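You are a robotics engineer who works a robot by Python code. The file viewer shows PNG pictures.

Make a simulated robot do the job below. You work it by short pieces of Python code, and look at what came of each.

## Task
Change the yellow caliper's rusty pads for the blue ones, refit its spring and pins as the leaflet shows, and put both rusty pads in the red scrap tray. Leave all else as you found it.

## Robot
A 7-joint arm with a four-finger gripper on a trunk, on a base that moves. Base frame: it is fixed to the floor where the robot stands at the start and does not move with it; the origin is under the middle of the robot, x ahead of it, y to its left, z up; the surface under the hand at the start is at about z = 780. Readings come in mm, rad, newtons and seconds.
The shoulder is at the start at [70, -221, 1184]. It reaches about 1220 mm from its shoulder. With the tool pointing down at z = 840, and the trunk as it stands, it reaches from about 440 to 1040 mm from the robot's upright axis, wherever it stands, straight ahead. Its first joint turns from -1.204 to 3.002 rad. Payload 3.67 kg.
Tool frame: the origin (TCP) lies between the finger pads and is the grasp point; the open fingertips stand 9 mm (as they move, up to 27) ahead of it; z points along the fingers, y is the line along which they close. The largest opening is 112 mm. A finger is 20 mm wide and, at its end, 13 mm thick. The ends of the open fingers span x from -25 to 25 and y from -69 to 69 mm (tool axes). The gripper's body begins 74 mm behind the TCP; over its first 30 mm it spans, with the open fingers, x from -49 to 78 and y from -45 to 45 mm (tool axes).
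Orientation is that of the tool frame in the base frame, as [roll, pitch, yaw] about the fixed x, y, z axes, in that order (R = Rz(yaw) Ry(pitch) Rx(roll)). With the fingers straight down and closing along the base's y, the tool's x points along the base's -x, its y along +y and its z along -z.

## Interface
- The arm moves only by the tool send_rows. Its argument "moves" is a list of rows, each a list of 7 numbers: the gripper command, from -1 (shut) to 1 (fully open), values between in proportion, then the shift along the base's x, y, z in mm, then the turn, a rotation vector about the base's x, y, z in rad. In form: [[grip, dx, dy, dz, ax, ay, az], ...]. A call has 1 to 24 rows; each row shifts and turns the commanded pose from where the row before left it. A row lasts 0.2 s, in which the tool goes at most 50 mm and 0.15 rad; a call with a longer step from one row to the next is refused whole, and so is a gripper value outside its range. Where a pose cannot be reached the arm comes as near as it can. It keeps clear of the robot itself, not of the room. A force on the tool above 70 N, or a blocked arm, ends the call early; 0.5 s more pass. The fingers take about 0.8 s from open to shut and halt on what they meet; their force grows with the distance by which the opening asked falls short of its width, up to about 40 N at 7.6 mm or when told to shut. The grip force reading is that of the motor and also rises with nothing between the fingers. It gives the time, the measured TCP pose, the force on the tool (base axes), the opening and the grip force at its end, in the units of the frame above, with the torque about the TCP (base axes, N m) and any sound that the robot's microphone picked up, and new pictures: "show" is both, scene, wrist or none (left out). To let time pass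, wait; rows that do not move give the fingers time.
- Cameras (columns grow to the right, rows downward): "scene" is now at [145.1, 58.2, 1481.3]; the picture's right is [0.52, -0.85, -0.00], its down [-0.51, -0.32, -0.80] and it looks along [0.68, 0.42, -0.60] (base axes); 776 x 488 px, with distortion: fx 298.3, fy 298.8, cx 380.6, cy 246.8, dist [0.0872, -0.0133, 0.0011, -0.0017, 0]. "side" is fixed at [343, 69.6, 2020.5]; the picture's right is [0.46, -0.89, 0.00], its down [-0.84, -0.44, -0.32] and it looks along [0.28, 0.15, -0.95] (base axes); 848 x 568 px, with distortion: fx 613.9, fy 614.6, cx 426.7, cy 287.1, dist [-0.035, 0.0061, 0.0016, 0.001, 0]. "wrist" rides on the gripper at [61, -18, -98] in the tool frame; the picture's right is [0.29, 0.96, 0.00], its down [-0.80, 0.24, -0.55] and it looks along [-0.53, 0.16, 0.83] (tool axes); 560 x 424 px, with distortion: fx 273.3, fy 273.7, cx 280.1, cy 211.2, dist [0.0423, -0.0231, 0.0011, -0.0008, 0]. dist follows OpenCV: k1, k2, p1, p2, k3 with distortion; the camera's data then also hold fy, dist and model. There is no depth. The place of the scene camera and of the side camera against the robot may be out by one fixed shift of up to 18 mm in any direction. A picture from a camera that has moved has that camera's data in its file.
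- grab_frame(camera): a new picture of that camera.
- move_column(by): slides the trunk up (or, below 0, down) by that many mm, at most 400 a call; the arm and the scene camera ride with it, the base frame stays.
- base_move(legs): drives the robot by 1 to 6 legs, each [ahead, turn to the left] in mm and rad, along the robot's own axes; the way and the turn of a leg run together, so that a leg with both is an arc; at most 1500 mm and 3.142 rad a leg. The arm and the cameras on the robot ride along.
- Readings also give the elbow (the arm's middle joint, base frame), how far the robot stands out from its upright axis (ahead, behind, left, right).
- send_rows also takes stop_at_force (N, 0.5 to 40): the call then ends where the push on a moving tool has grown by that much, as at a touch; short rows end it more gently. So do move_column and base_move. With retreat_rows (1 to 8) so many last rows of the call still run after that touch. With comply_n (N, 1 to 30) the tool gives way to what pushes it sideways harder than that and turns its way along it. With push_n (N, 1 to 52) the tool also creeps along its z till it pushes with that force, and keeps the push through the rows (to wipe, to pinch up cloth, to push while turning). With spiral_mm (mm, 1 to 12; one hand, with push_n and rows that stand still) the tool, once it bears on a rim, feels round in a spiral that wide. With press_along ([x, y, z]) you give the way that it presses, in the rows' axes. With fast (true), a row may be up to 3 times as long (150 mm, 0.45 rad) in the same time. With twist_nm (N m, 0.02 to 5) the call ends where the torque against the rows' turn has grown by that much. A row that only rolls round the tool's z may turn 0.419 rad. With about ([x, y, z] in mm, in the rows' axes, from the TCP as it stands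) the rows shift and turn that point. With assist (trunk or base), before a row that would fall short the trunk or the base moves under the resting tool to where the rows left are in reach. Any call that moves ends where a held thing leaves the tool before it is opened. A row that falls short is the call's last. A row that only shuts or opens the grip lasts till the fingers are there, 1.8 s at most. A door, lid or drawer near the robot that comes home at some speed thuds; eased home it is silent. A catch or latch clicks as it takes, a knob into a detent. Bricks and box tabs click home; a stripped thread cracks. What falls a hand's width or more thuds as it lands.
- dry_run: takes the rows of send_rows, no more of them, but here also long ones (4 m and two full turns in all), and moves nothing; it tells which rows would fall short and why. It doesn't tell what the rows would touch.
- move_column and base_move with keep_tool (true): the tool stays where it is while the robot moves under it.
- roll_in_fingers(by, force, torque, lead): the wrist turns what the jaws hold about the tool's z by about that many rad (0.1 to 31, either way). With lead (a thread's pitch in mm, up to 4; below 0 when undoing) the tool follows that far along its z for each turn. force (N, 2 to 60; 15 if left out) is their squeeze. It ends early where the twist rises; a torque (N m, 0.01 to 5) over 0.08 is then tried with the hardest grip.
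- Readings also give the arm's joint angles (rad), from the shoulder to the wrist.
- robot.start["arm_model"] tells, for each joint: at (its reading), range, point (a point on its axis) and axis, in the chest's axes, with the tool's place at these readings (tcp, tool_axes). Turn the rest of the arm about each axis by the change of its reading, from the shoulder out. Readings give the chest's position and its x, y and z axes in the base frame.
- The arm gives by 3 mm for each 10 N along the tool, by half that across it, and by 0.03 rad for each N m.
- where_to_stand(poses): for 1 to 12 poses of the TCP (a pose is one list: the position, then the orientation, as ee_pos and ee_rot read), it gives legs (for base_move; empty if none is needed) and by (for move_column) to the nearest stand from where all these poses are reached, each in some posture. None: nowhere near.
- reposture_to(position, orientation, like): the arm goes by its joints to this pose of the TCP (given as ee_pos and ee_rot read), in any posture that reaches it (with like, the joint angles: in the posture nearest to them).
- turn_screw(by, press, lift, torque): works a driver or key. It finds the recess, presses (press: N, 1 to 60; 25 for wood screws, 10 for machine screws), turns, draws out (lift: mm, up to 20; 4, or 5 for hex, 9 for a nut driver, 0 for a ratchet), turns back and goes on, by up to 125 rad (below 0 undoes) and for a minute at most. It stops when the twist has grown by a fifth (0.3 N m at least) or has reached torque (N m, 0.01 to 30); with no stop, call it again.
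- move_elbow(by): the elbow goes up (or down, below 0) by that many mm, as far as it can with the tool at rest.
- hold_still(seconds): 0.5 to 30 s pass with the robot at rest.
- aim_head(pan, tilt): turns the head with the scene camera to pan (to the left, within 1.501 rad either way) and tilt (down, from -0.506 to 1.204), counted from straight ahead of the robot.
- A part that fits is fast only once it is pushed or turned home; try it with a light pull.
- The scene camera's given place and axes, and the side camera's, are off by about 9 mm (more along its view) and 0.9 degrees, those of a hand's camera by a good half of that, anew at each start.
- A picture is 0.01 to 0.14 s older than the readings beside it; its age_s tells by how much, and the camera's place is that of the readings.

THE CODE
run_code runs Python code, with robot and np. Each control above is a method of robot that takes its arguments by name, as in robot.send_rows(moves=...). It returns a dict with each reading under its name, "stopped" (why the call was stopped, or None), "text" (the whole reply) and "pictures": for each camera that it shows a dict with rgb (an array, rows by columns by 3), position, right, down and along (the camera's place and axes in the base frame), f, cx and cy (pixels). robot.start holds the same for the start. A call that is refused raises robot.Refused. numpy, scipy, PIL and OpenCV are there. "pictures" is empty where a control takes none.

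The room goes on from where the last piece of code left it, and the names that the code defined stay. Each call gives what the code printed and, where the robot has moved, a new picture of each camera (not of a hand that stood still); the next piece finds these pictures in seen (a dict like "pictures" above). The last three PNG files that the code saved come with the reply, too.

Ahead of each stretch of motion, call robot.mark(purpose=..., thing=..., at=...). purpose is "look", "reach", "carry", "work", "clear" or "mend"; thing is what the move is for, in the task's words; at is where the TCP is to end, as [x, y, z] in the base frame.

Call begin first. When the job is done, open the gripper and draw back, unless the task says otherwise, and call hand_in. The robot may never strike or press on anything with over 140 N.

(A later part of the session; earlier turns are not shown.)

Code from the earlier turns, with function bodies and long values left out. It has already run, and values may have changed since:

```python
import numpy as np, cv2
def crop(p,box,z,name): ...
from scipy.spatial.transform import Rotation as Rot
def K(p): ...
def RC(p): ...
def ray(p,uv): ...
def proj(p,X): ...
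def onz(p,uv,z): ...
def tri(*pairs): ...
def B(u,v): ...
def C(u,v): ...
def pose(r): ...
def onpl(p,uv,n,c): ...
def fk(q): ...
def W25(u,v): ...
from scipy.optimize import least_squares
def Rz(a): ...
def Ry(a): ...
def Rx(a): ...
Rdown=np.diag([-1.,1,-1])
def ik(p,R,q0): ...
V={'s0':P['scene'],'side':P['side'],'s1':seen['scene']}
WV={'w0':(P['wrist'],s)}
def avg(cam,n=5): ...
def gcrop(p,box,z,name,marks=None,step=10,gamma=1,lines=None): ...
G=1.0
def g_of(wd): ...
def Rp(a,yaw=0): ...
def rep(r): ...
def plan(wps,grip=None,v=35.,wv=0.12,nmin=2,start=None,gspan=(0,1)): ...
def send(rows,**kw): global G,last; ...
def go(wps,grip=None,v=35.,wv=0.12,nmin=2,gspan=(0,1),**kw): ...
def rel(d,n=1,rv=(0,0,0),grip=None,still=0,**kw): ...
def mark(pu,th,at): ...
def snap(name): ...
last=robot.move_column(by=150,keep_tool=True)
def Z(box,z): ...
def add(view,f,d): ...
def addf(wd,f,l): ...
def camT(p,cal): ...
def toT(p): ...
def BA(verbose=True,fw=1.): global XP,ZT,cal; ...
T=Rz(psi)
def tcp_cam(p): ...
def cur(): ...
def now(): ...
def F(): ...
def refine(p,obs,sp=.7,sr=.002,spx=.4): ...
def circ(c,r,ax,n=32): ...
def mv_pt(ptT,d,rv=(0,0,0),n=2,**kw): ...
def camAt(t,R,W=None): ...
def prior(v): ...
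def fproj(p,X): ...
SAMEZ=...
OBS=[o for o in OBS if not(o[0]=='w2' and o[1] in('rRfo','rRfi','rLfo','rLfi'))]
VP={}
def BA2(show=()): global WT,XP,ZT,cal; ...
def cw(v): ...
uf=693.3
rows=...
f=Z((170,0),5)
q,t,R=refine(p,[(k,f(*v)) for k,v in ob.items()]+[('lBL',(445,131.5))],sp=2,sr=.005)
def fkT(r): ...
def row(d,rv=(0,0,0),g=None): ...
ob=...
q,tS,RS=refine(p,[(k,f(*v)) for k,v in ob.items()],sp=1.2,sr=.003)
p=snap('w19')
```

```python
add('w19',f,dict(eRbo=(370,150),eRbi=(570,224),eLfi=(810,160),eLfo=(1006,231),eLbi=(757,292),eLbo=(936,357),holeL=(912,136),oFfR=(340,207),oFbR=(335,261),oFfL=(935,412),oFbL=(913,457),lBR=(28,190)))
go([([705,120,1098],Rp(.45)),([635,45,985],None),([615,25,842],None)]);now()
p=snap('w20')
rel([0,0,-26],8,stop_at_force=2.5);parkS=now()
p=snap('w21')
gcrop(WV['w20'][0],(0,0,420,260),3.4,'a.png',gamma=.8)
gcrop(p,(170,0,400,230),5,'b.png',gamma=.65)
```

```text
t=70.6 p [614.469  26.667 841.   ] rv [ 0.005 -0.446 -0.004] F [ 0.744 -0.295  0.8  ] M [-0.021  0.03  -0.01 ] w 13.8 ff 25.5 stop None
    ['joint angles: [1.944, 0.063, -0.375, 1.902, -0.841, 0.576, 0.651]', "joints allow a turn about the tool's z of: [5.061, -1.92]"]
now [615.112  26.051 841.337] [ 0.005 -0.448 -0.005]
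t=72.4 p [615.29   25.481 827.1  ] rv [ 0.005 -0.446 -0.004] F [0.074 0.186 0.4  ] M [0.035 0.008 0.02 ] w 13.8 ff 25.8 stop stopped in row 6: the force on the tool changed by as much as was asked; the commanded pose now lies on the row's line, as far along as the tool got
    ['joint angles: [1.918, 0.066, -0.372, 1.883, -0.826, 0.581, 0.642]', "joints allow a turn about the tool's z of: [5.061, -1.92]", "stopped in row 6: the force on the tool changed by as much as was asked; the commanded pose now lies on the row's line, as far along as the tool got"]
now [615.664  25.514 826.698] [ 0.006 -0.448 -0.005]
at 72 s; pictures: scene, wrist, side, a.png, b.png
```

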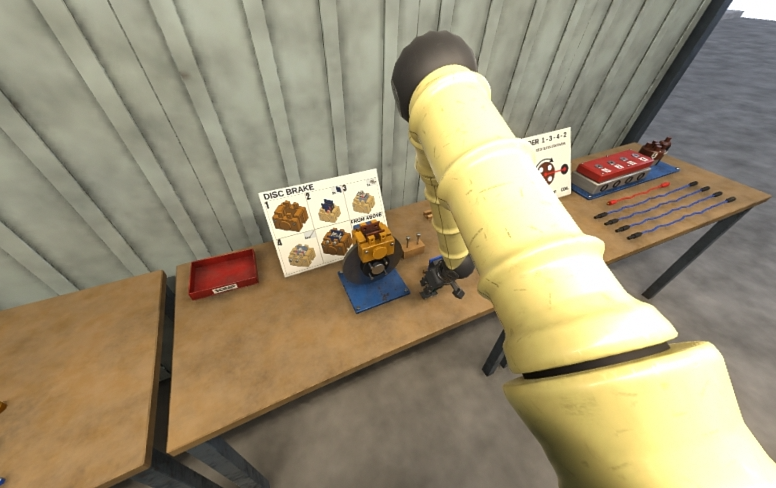

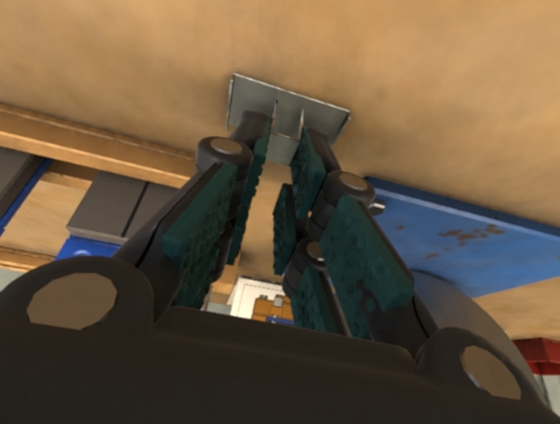

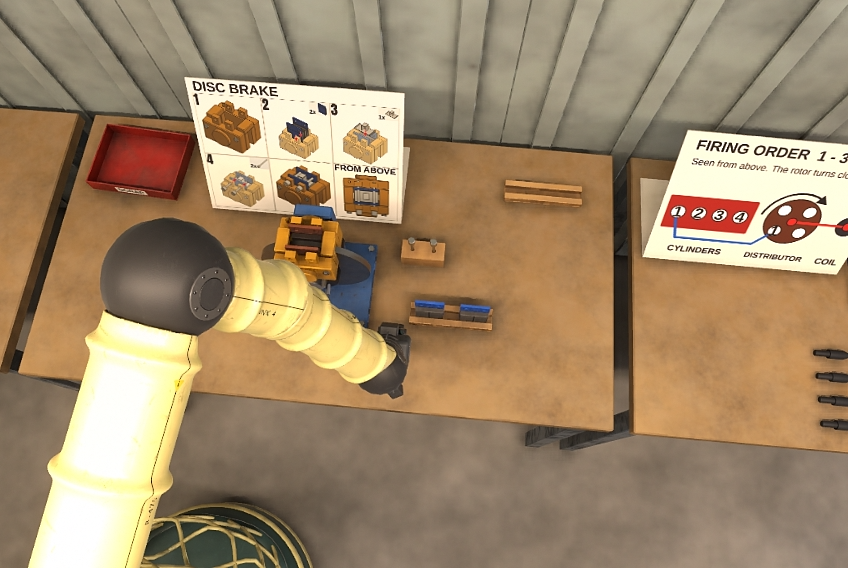

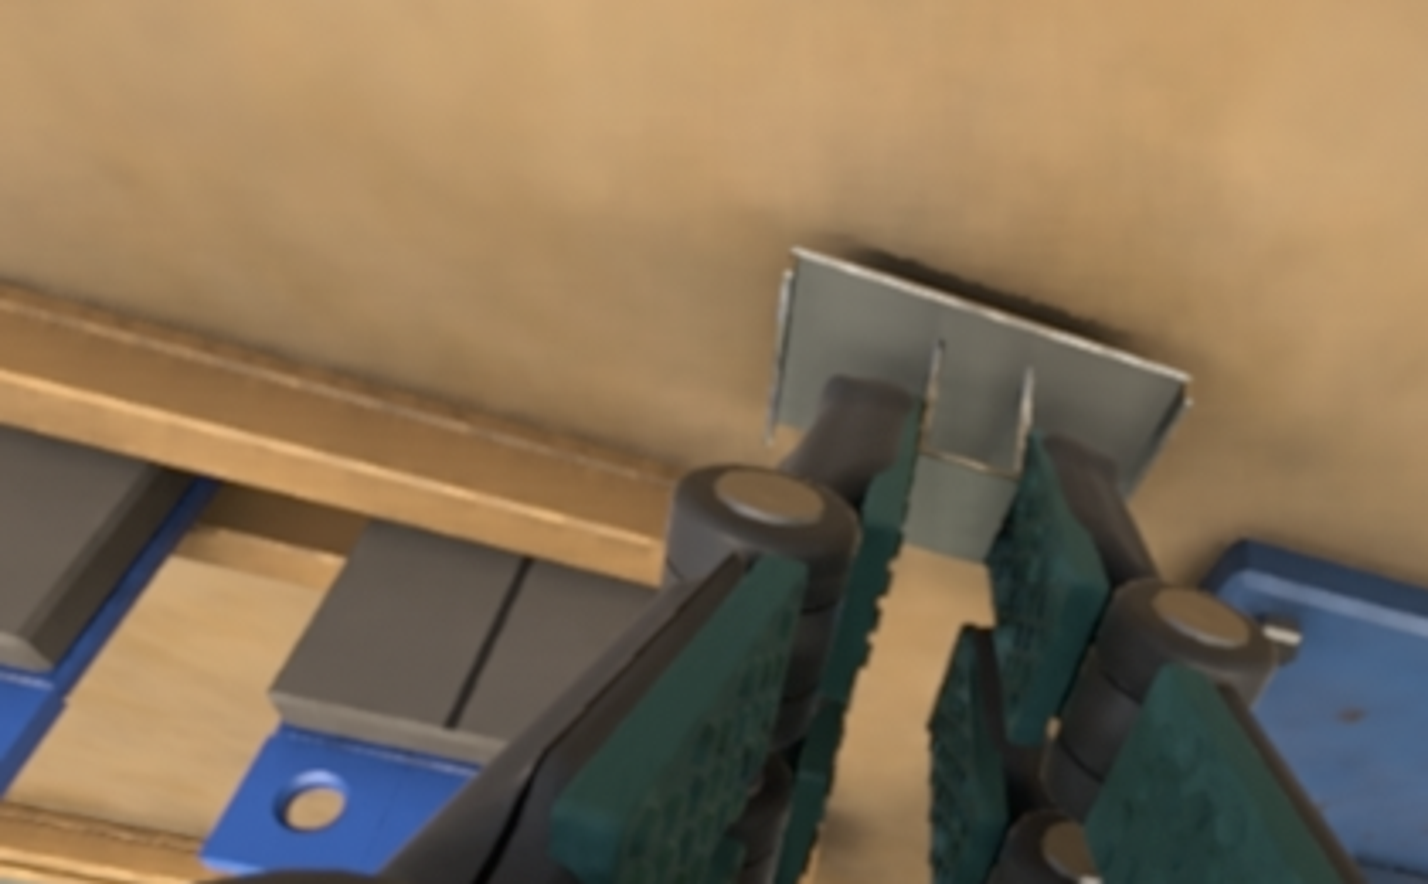

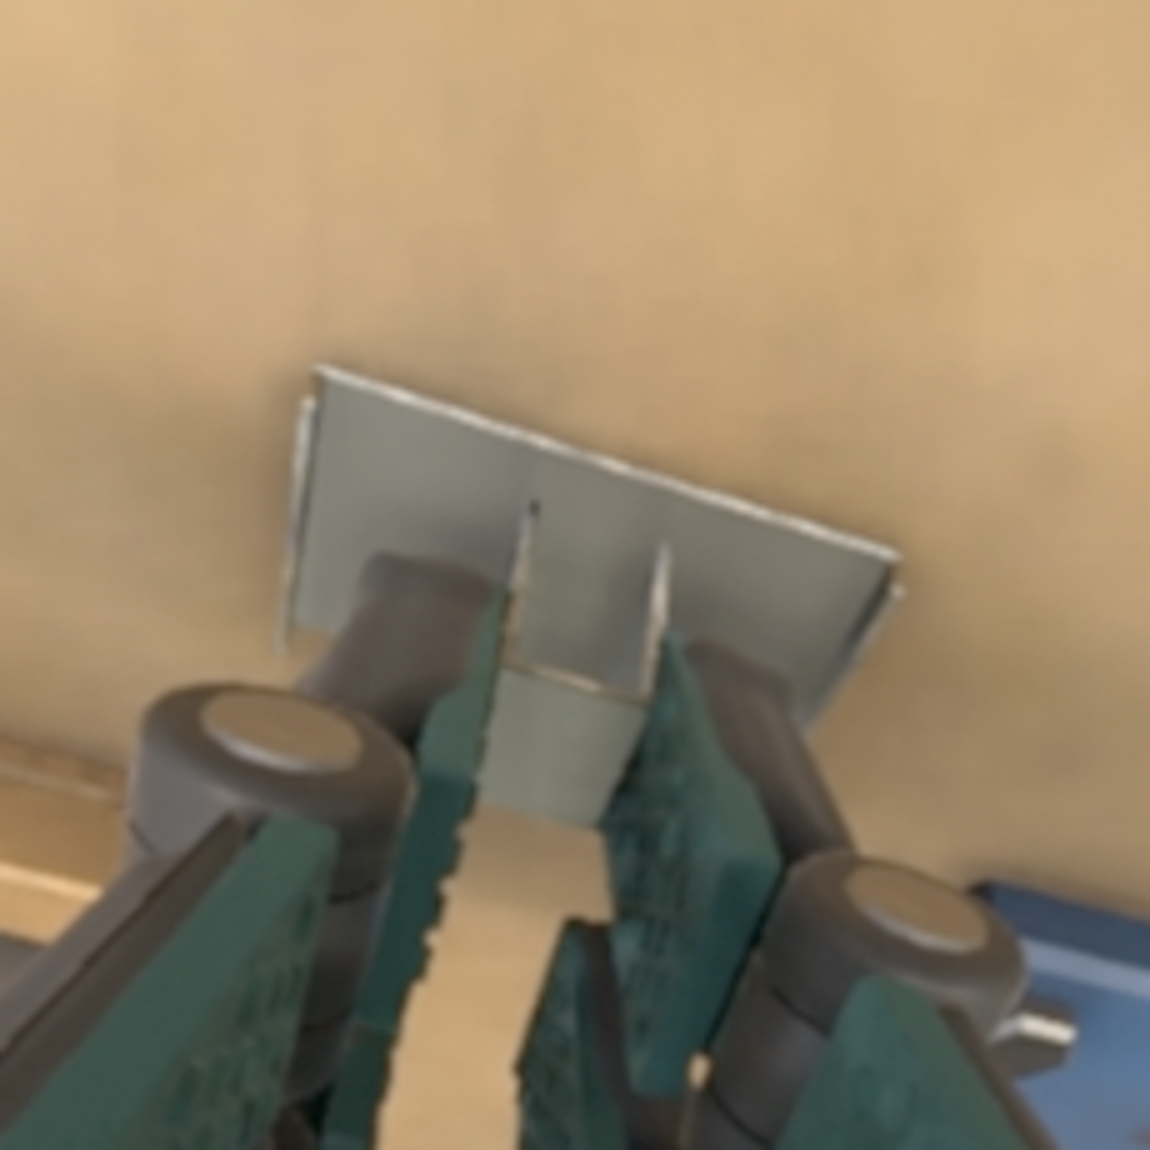

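```python
fs=Z((255,195),10)
so=[('hL',B(862,297)),('hR',B(969,306)),('pbL',B(185,628)),('pbR',B(609,668)),('pbBR',B(657,292)),('cbL',fs(248,745)),('cbR',fs(708,782)),('eLfo',fs(297,621)),('eLfi',fs(401,628)),('eRfi',fs(502,637)),('eRfo',fs(610,645)),('rLbo',fs(368,213)),('rRbo',fs(673,236)),('rkFL',B(845,662)),('rkFR',B(1259,697)),('lBR',B(806,168)),('lBL',Z((175,65),5)(186,713))]
def pnp(p0,so):
    X=np.array([XP[k] for k,_ in so]);U=np.array([u for _,u in so])
    rs=least_squares(lambda c:np.r_[(proj(camT(p0,c),X)-U).ravel()/.4,c[:3]/15,c[3:]/.02],np.zeros(6),x_scale=[1,1,1,.001,.001,.001],loss='soft_l1');print(rs.x,(rs.fun[:-6]*.4).round(1));return camT(p0,rs.x)
SC=pnp(toT(V['side']),so)
V['side21']=avg('side')
gcrop(V['side21'],(80,115,205,210),9,'a.png')
for uv in [(87.5,182),(176,193),(196,134),(107,125)]: print(onz(SC,uv,812))
print(tri((SC,(176,193)),(cw('w17'),(487,152))),tri((SC,(177,198.5)),(cw('w17'),(487,152))))
aP=.6;RP=Rp(aP,np.pi/2);cornT=np.array([25,0,26.8])
gF=np.array([711.9,179.9,1028.0])-RP@cornT;print(gF)
mark('clear','spring',parkS[0]+[0,0,25]); rel([0,0,0],grip=g_of(24)); snap('w22')
rows=plan([(parkS[0]+[-2,0,30],None),([625,60,1020],Rp(.5,.6)),([680,150,1095],Rp(.58,1.3)),(gF+[0,0,24],RP)],grip=g_of(15),gspan=(.3,.8))
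print(len(rows),robot.dry_run(moves=rows)['text'])
```

```text
Traceback (most recent call last):
  File "code36", line 7, in <module>
    SC=pnp(toT(V['side']),so)
  File "code36", line 5, in pnp
    X=np.array([XP[k] for k,_ in so]);U=np.array([u for _,u in so])
                ~~^^^
KeyError: 'pbL'
at 72 s; pictures: none, as the robot has not moved
```

```python
SC=pnp(toT(V['side']),[o for o in so if o[0] in XP])
V['side21']=avg('side')
gcrop(V['side21'],(80,115,205,210),9,'a.png')
for uv in [(87.5,182),(176,193),(196,134),(107,125)]: print(onz(SC,uv,812))
print(tri((SC,(177,198.5)),(cw('w17'),(487,152))))
aP=.6;RP=Rp(aP,np.pi/2);cornT=np.array([25,0,26.8])
gF=np.array([711.9,179.9,1028.0])-RP@cornT;print(gF)
mark('clear','spring',parkS[0]+[0,0,25]); rel([0,0,0],grip=g_of(24)); snap('w22')
rows=plan([(parkS[0]+[-2,0,30],None),([625,60,1020],Rp(.5,.6)),([680,150,1095],Rp(.58,1.3)),(gF+[0,0,24],RP)],grip=g_of(15),gspan=(.3,.8))
print(len(rows),robot.dry_run(moves=rows)['text'])
```

```text
[-0.836  1.645  6.401  0.012 -0.01  -0.009] [-0.  -0.3  0.  -0.2  0.4  0.3  0.4  0.9 -0.  -0.3 -0.  -0.2  0.  -0.2 -0.1 -0.1 -0.2 -0.1 -0.1  0.3 -0.4  0.  -0.   0.5  0.  -0.2  0.1  0.2]
[905.339 733.215 812.   ]
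[896.172 530.726 812.   ]
[1045.103  518.363  812.   ]
[1050.907  727.466  812.   ]
(array([884.985, 532.728, 799.857]), [3.9, 3.9])
[ 711.9    185.401 1064.235]
t=72.9 p [615.102  26.093 827.8  ] rv [ 0.005 -0.446 -0.004] F [ 0.484 -0.407 -0.7  ] M [0.007 0.019 0.01 ] w 24.4 ff 0.2 stop None
    ['mean force: [-0.5, -0.06, 0.51]', 'joint angles: [1.918, 0.065, -0.372, 1.885, -0.826, 0.583, 0.641]', "joints allow a turn about the tool's z of: [5.061, -1.92]"]
16 every row is in reach
at 73 s; pictures: scene, wrist, side, a.png
```

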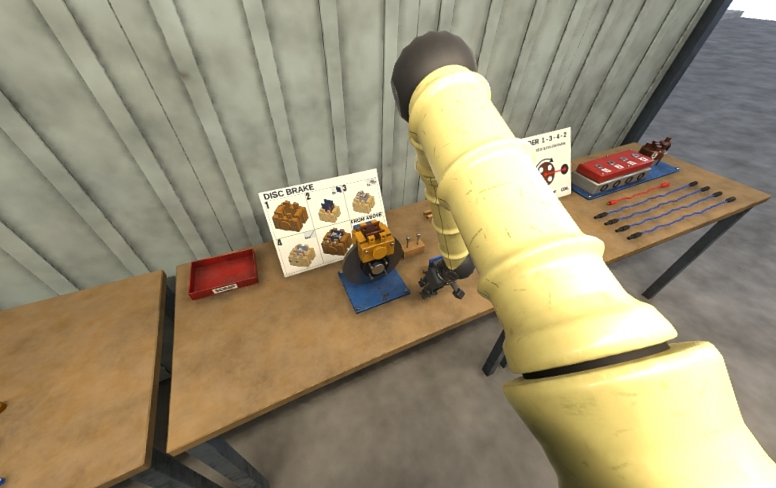

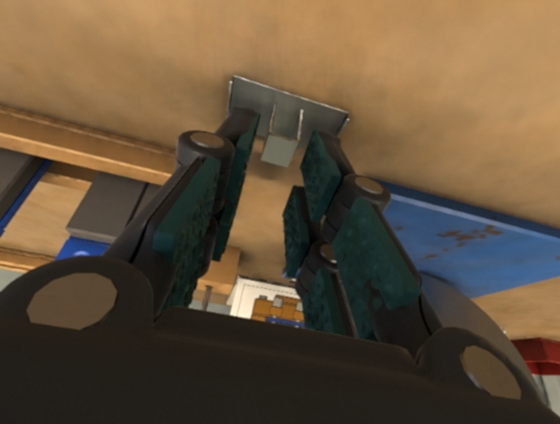

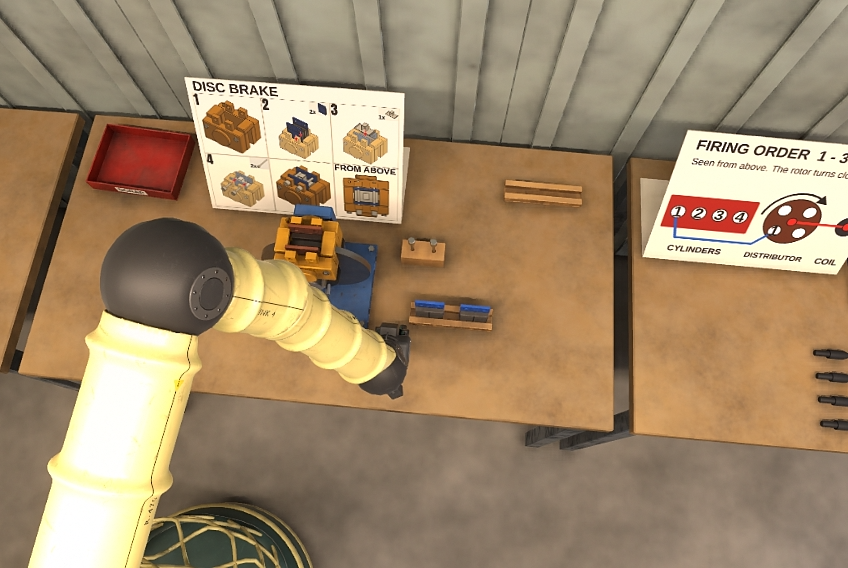

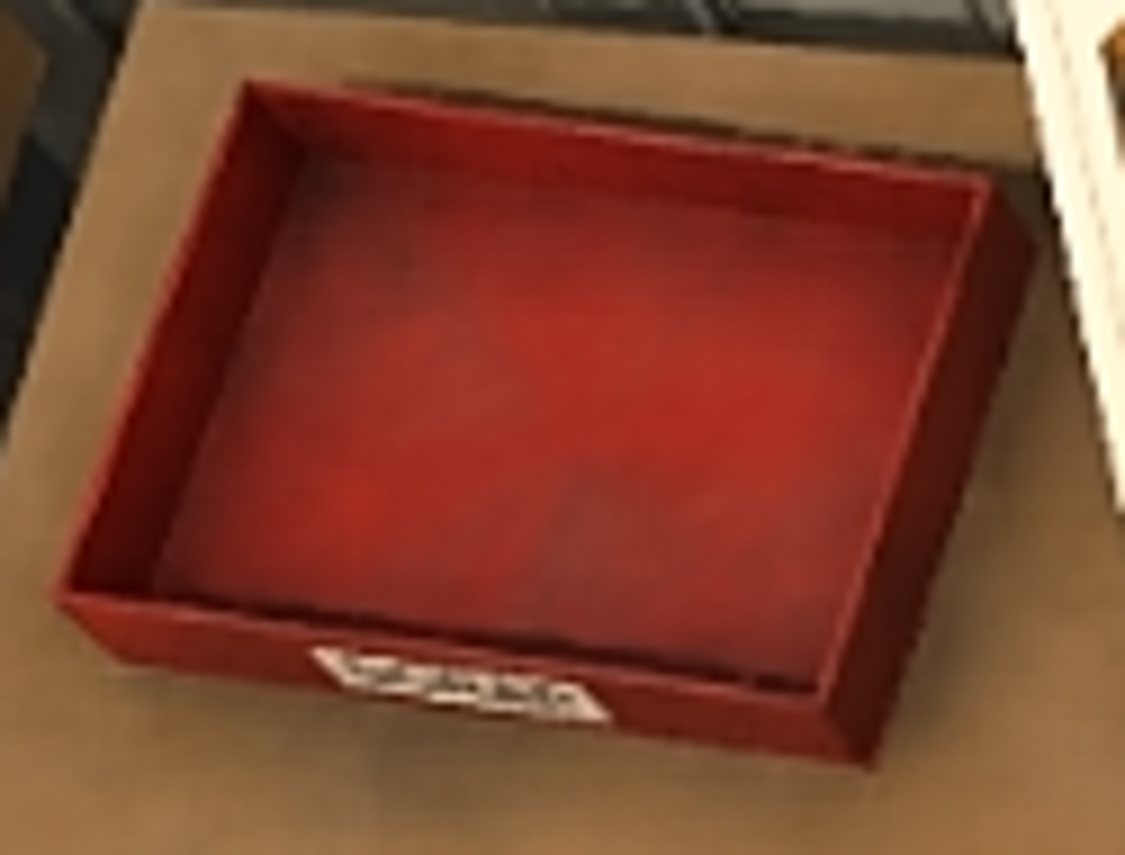

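```python
ft=Z((80,115),9)
print([onz(SC,ft(*uv),780) for uv in((873,770),(120,660),(1037,243))],[onz(SC,ft(*uv),815) for uv in((822,700),(55,598),(992,182),(245,80))])
mark('reach','front rusty pad',gF)
send(rows);now()
p=snap('w23')
EARS=[k for k in XP if k[0]=='e' or k[:2] in('rR','rL')]
for k in('rRfo','rRfi','rLfo','rLfi'): XP[k]=XP[k.replace('f','b')]-[12,0,0]
gcrop(p,(150,0,400,230),5,'a.png',gamma=.65,marks=proj(cw('w23'),[XP[k] for k in EARS]))
```

```text
[array([893.84 , 541.482, 780.   ]), array([906.972, 738.203, 780.   ]), array([1043.957,  532.487,  780.   ])] [array([895.505, 540.944, 815.   ]), array([906.11 , 736.148, 815.   ]), array([1040.293,  530.707,  815.   ]), array([1053.237,  727.25 ,  815.   ])]
t=76.5 p [ 713.39   185.505 1089.1  ] rv [ 0.472 -0.477  1.524] F [ 0.261 -0.426  0.6  ] M [-0.013 -0.006  0.01 ] w 15.3 ff 0.0 stop None
    ['joint angles: [2.222, -0.033, -0.346, 1.63, -2.147, 1.134, 0.578]', "joints allow a turn about the tool's z of: [2.443, -4.014]"]
now [ 713.58   185.525 1088.698] [ 0.472 -0.475  1.524]
at 77 s; pictures: scene, wrist, side, a.png
```

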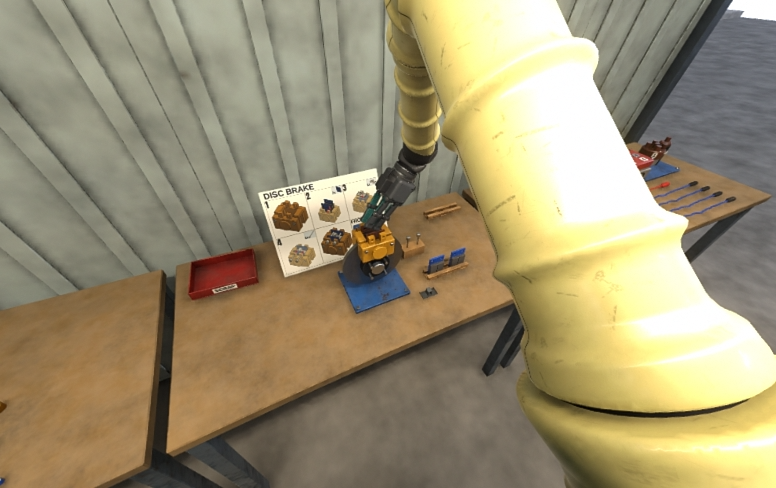

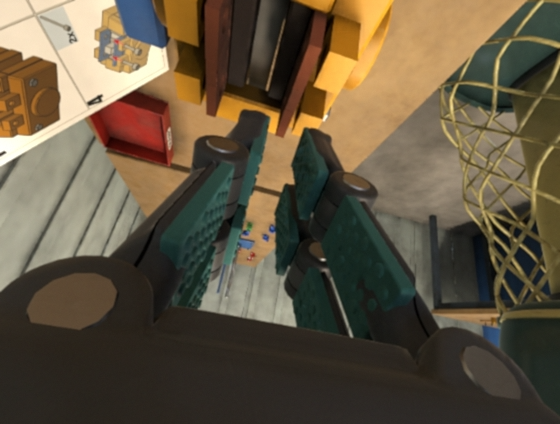

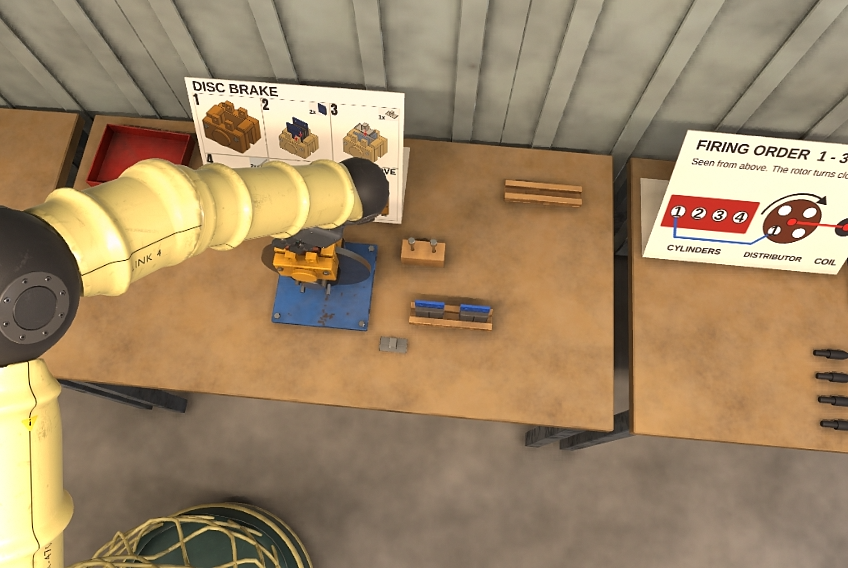

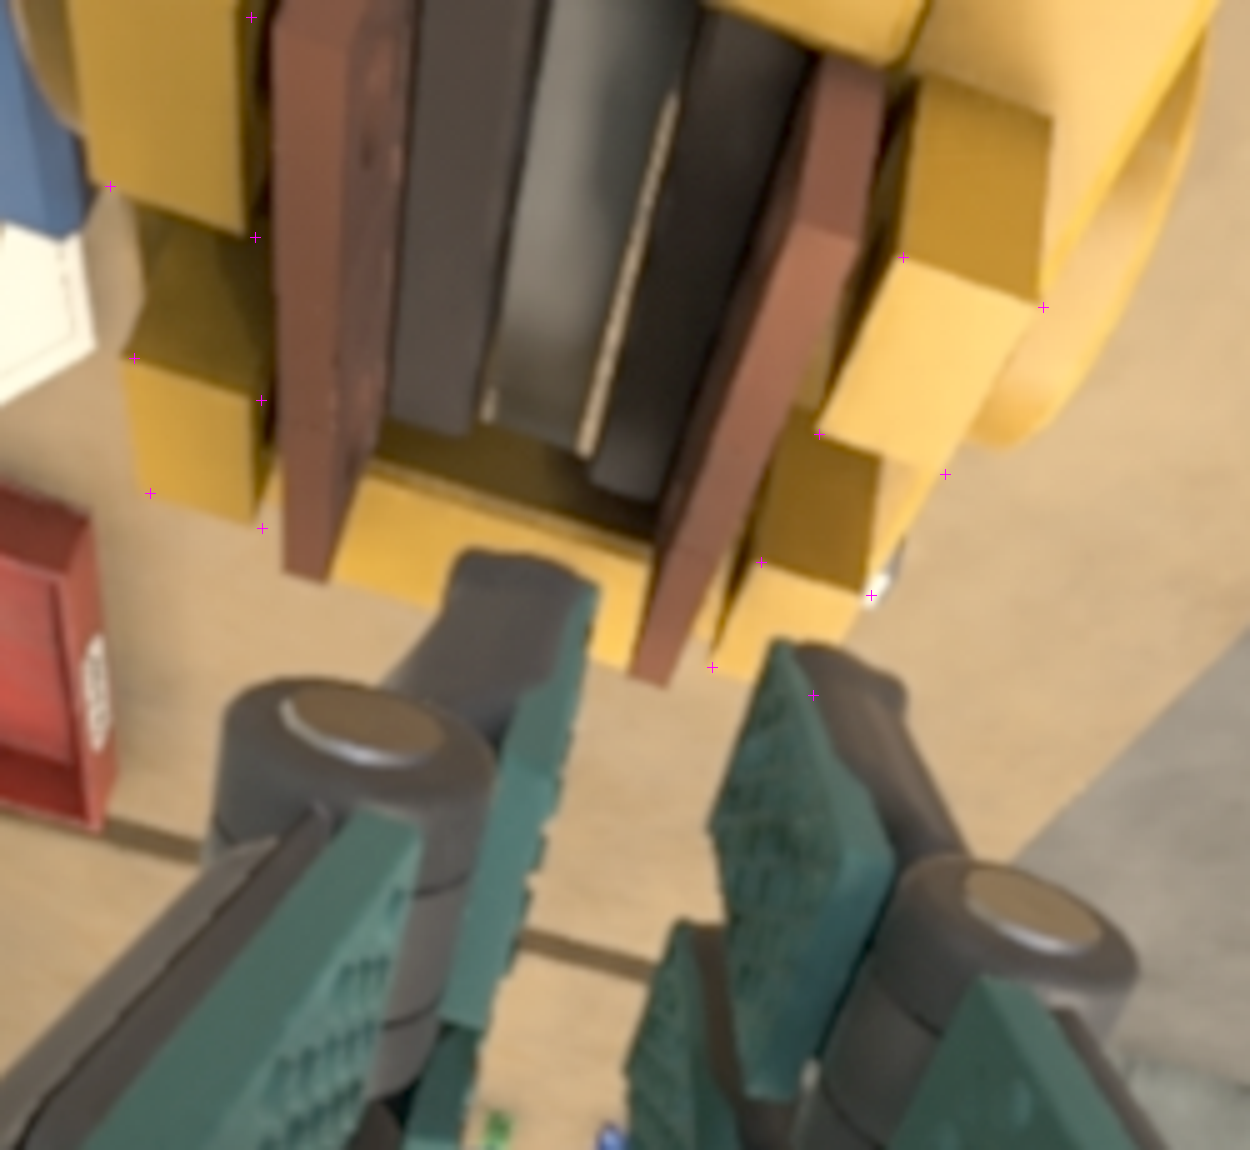

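```python
f=Z((150,0),5)
add('w23',f,dict(eRbo=(902,256),eRfo=(1041,303),eRbi=(818,429),eLbi=(757,559),eLfi=(866,593),eLbo=(711,664),rRbi=(93,180),rRfi=(243,235),rLbi=(124,353),rLfi=(251,396),rLbo=(140,492),rLfo=(252,526),
 oFfR=(862,240),oFbR=(797,222),oFfL=(667,689),oFbL=(627,675),oBfR=(345,42),oBbR=(272,18),oBfL=(327,584),oBbL=(283,571),lBL=(96,347)))
OBS=[o for o in OBS if not(o[0] in('w1','w2') and o[1][:3] in('oBf','kfR','kfL'))]
SAMEZ.append(['oFfR','oFbR','oFfL','oFbL','oBfR','oBbR','oBfL','oBbL'])
d,vs=BA2(sorted(EARS)+SAMEZ[-1]+['holeR','holeL','hR','hL','headR','bLL','bLR','bRL','bRR'])
t,R=VP['w23'];print(t,Rot.from_matrix(RP@R.T).as_rotvec(),t+R@cornT, VP['w18'][0])
q=cw('w23')
for k,uv,z in(('linB',(470,432),1015.5),('linB2',(543,10),1015.5),('linBb',(392,420),1015.5),('linF',(590,480),1015.5),('linF2',(708,12),1015.5),('linFb',(657,503),1015.5),('linFb2',(812,55),1015.5),('brL',(372,462),1022),('brL2',(650,548),1022),('brR',(708,8),1022),('brR2',(885,65),1022),('disc',(487,420),1010),('disc',(592,458),1010)): print(k,onz(q,f(*uv),z))
```

```text
cal [3.938 3.881 1.376] [ 0.342  0.038 -0.18 ] [ 0.198  0.343  0.409 26.461 25.668 22.871  8.92 ] rms 0.8420776997288929
eLbi [ 705.81   191.531 1034.417]
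eLbo [ 705.848  209.555 1034.435]
eLfi [ 693.754  191.418 1034.327]
eLfo [ 693.672  209.385 1034.419]
eRbi [ 705.826  173.937 1034.44 ]
eRbo [ 705.592  155.698 1034.524]
eRfi [ 693.456  173.907 1034.442]
eRfo [ 693.537  155.64  1034.399]
rLbi [ 769.091  191.423 1034.404]
rLbo [ 769.422  209.686 1034.423]
rLfi [ 757.318  191.458 1034.45 ]
rLfo [ 757.712  209.607 1034.439]
rRbi [ 769.543  173.863 1034.427]
rRbo [ 768.923  155.614 1034.423]
rRfi [ 757.449  174.187 1034.45 ]
rRfo [ 756.853  155.767 1034.454]
oFfR [ 709.643  154.065 1037.165]
oFbR [ 714.556  154.264 1037.2  ]
oFfL [ 709.369  211.201 1037.176]
oFbL [ 714.324  211.447 1037.18 ]
oBfR [ 747.691  154.625 1038.663]
oBbR [ 754.028  153.811 1037.104]
oBfL [ 746.993  211.408 1039.159]
oBbL [ 753.598  211.879 1037.131]
holeR [ 693.65   164.538 1025.735]
holeL [ 693.642  200.519 1025.788]
hR [811.514 -39.648 818.419]
hL [811.529   5.392 818.419]
headR [808.988 -36.92  876.784]
bLL [686.915 -12.248 859.817]
bLR [686.735 -71.961 859.816]
bRL [ 687.335 -102.29   859.833]
bRR [ 686.987 -161.223  859.818]
[ 713.17   186.122 1088.221] [-0.003  0.003 -0.006] [ 713.317  180.742 1051.968] [ 733.085  184.352 1061.547]
linB [ 738.156  206.479 1015.5  ]
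linB2 [ 737.543  160.336 1015.5  ]
linBb [ 746.957  208.44  1015.5  ]
linF [ 723.779  207.724 1015.5  ]
linF2 [ 724.529  155.832 1015.5  ]
linFb [ 715.587  207.896 1015.5  ]
linFb2 [ 715.46   156.008 1015.5  ]
brL [ 747.686  208.592 1022.   ]
brL2 [ 715.283  208.105 1022.   ]
brR [ 724.741  151.646 1022.   ]
brR2 [ 710.485  150.836 1022.   ]
disc [ 736.943  209.516 1010.   ]
disc [ 724.087  209.994 1010.   ]
at 77 s; pictures: none, as the robot has not moved
```

```python
send([row([-.65,-.45,-4],[-.001,.001,-.002])]*2+[row([0,0,-4])]*4,stop_at_force=4)
if not last['stopped']:
    rel([0,0,0],grip=-1,still=1);now()
p=snap('w24')
gcrop(p,(150,0,400,230),5,'a.png',gamma=.65,marks=proj(cw('w24'),[XP[k] for k in EARS]))
if not last['stopped'] and 3.5<last['width']<6:
    mark('carry','front rusty pad',[935,660,860])
    rel([0,0,12],4,stop_at_force=20);now()
    p=snap('w25');gcrop(p,(150,0,400,230),5,'b.png',gamma=.65)
```

```text
t=78.1 p [ 710.96   184.531 1064.1  ] rv [ 0.466 -0.469  1.516] F [ 0.724 -0.072 -0.2  ] M [-0.034  0.024 -0.04 ] w 15.3 ff 0.2 stop None
    ['joint angles: [2.19, -0.031, -0.344, 1.63, -2.128, 1.108, 0.562]', "joints allow a turn about the tool's z of: [2.443, -4.014]"]
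t=78.9 p [ 711.11   184.365 1064.1  ] rv [ 0.466 -0.469  1.516] F [ 0.333  0.298 -0.3  ] M [-0.017 -0.015  0.01 ] w 5.3 ff 38.3 stop None
    ['mean force: [0.1, 0.07, -0.24]', 'joint angles: [2.19, -0.03, -0.344, 1.63, -2.128, 1.108, 0.562]', "joints allow a turn about the tool's z of: [2.443, -4.014]"]
now [ 711.761  183.798 1063.906] [ 0.466 -0.469  1.516]
t=80.2 p [ 712.276  185.409 1076.4  ] rv [ 0.468 -0.467  1.517] F [-0.074 -0.186 -2.4  ] M [ 0.026  0.011 -0.07 ] w 5.3 ff 39.1 stop None
    ['joint angles: [2.208, -0.026, -0.339, 1.63, -2.143, 1.114, 0.579]', "joints allow a turn about the tool's z of: [2.443, -4.014]"]
now [ 712.217  184.169 1076.249] [ 0.467 -0.468  1.517]
at 80 s; pictures: scene, wrist, side, a.png, b.png
```

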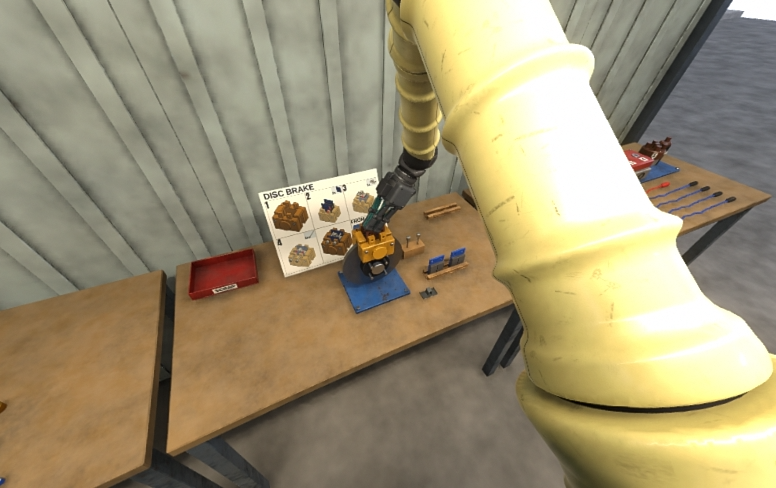

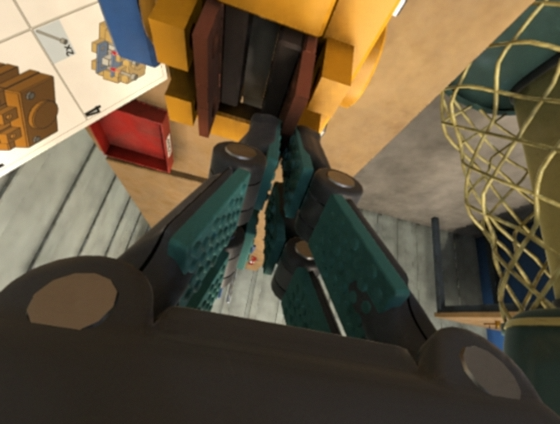

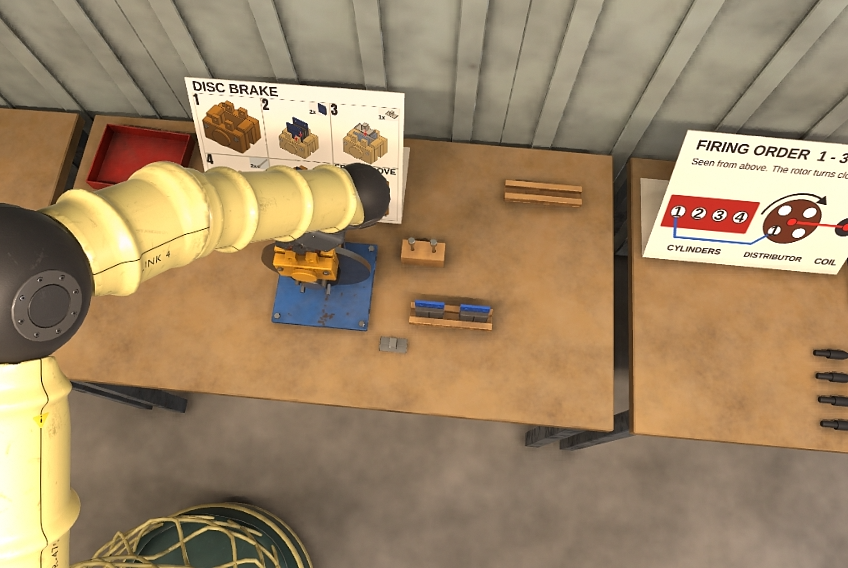

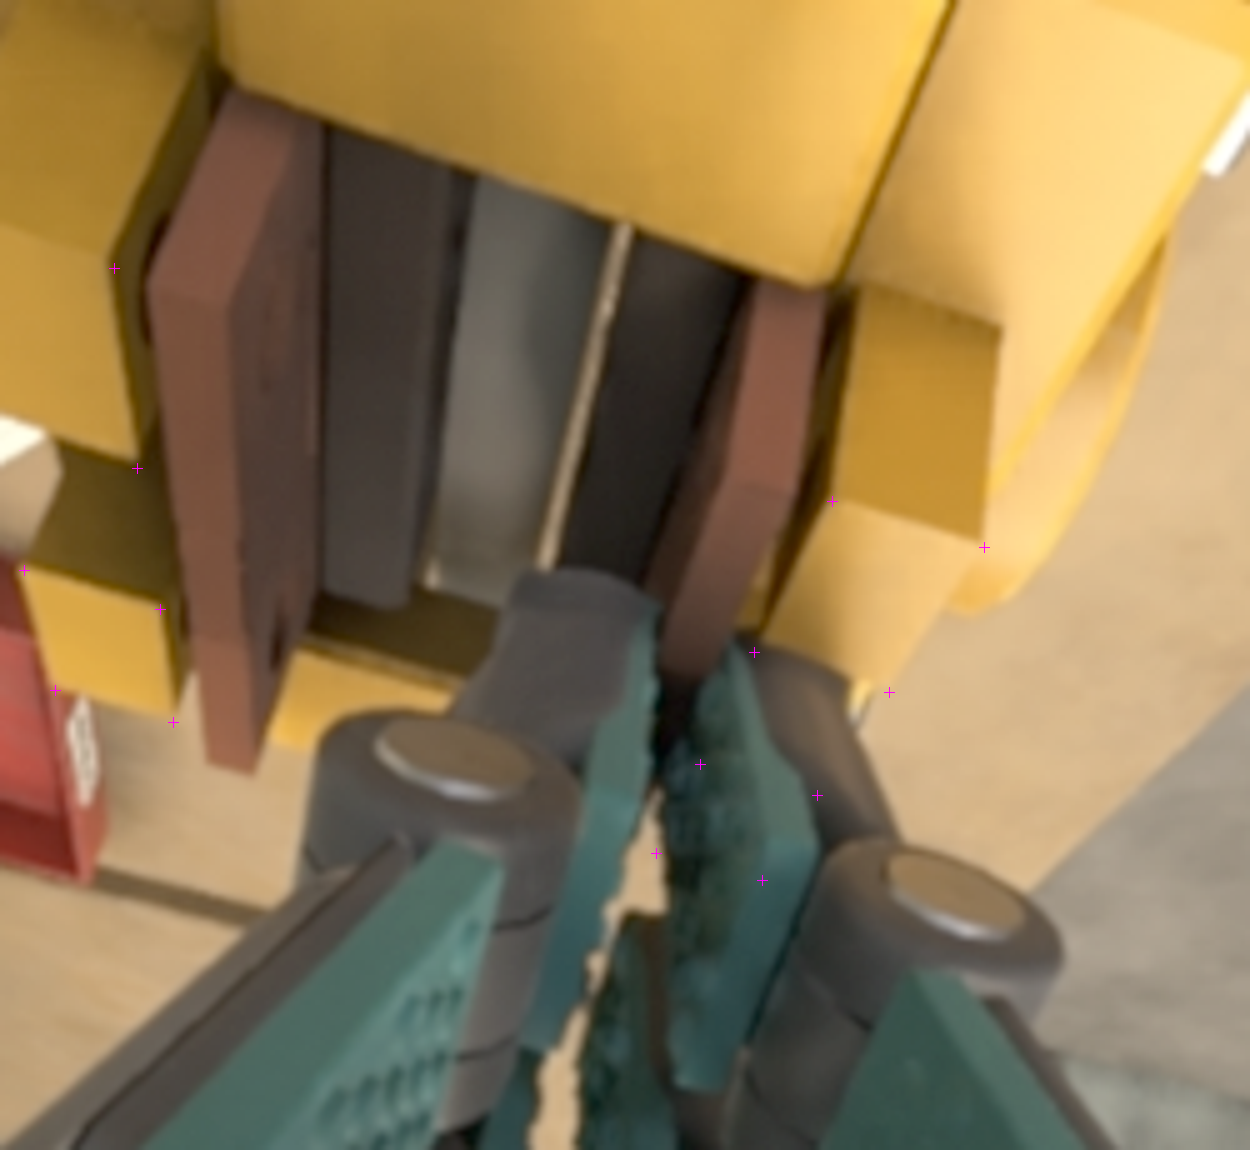

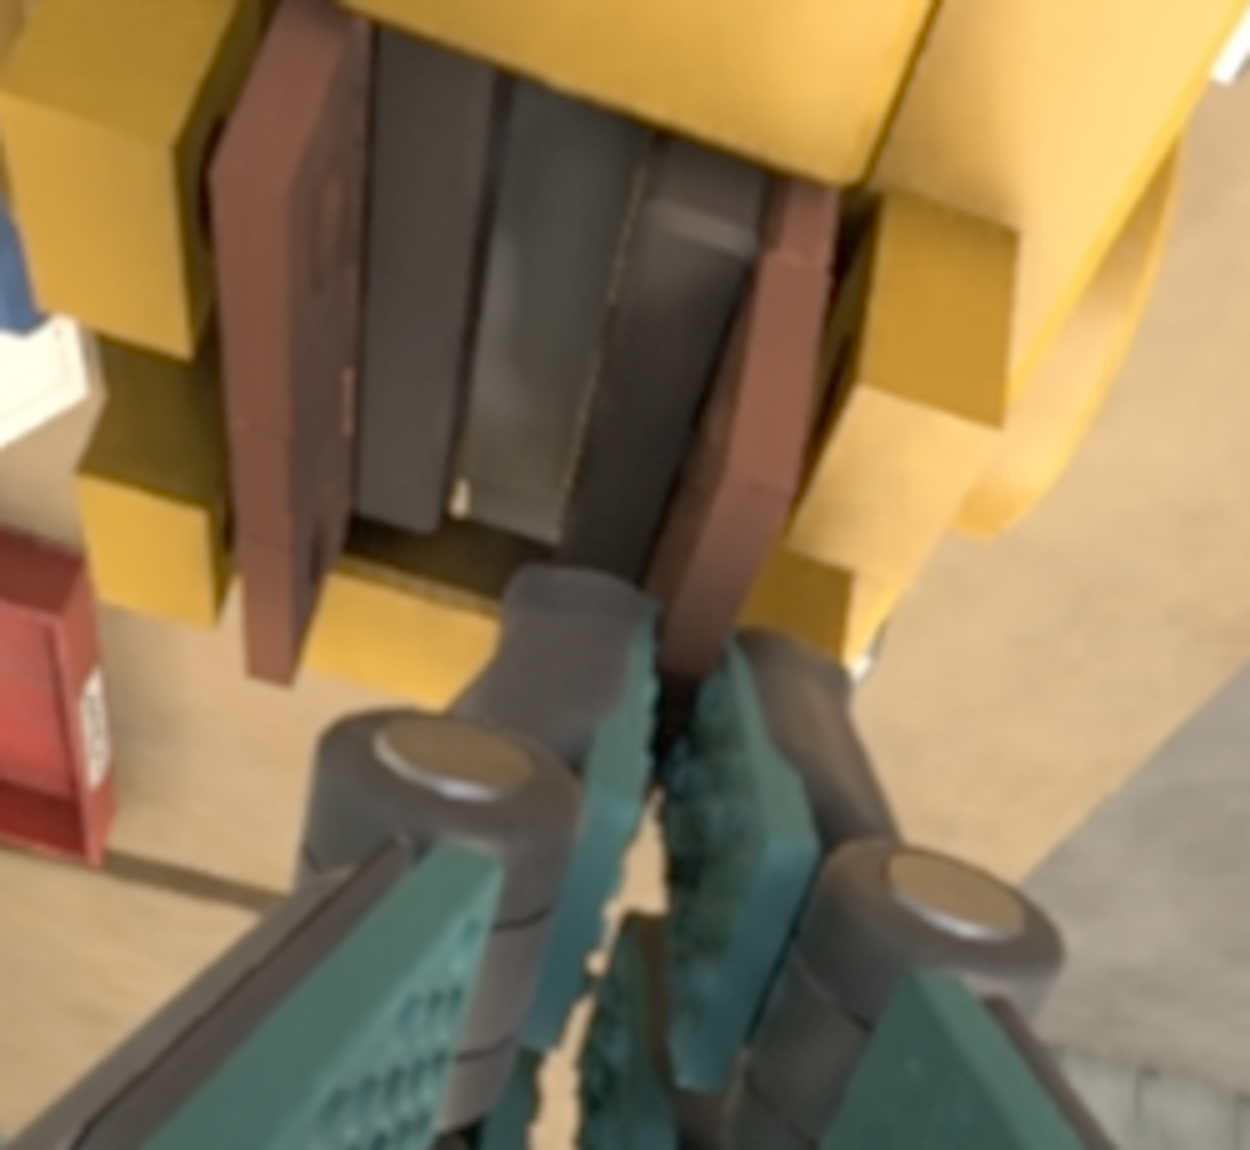

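```python
add('w24',f,dict(eRbo=(834,497),eRfo=(983,541),rRfo=(109,258),rRfi=(137,461),rLbi=(22,566),rLfi=(159,601),rLfo=(173,716),oBfR=(228,308),oBbR=(148,283),oBfL=(253,774),oBbL=(206,762),oFfR=(795,495),oFbR=(727,478)))
add('w25',f,dict(eRbo=(857,384),eRfo=(1003,430),rRfo=(171,146),rRfi=(190,362),rLbi=(75,470),rLfi=(207,511),rLfo=(216,629),rLbo=(100,598),oBfR=(287,196),oBbR=(211,170),oBfL=(291,688),oBbL=(246,676)))
rel([0,0,78],8,stop_at_force=12);now()
botT=cornT+RP.T@np.array([0,2.8,-67])
def trayplan(v):
    Rb=Ry(-.8)@RP; tg_=np.array([1005,v,800])-Rb@botT;print(tg_)
    t,_=cur()
    return plan([([t[0]+15,290,1158],Ry(-.03)@RP),([820,v-100,1040],Ry(-.25)@RP),([905,v,925],Ry(-.6)@RP),(tg_,Rb)],v=32,wv=.1)
rows=trayplan(682);print(len(rows),robot.dry_run(moves=rows[:24])['text'])
p=snap('w26');gcrop(p,(150,0,400,230),5,'a.png',gamma=.65)
gcrop(avg('scene'),(335,165,435,275),10,'b.png',gamma=.8)
```

```text
t=83.8 p [ 711.557  183.865 1155.   ] rv [ 0.468 -0.467  1.517] F [ 0.   0.  -1.4] M [-0.013 -0.006 -0.02 ] w 5.3 ff 39.0 stop None
    ['joint angles: [2.314, -0.054, -0.37, 1.644, -2.183, 1.196, 0.644]', "joints allow a turn about the tool's z of: [2.443, -4.014]"]
now [ 712.161  184.375 1154.255] [ 0.465 -0.467  1.517]
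[930.944 684.701 871.925]
23 every row is in reach
at 84 s; pictures: scene, wrist, side, a.png, b.png
```

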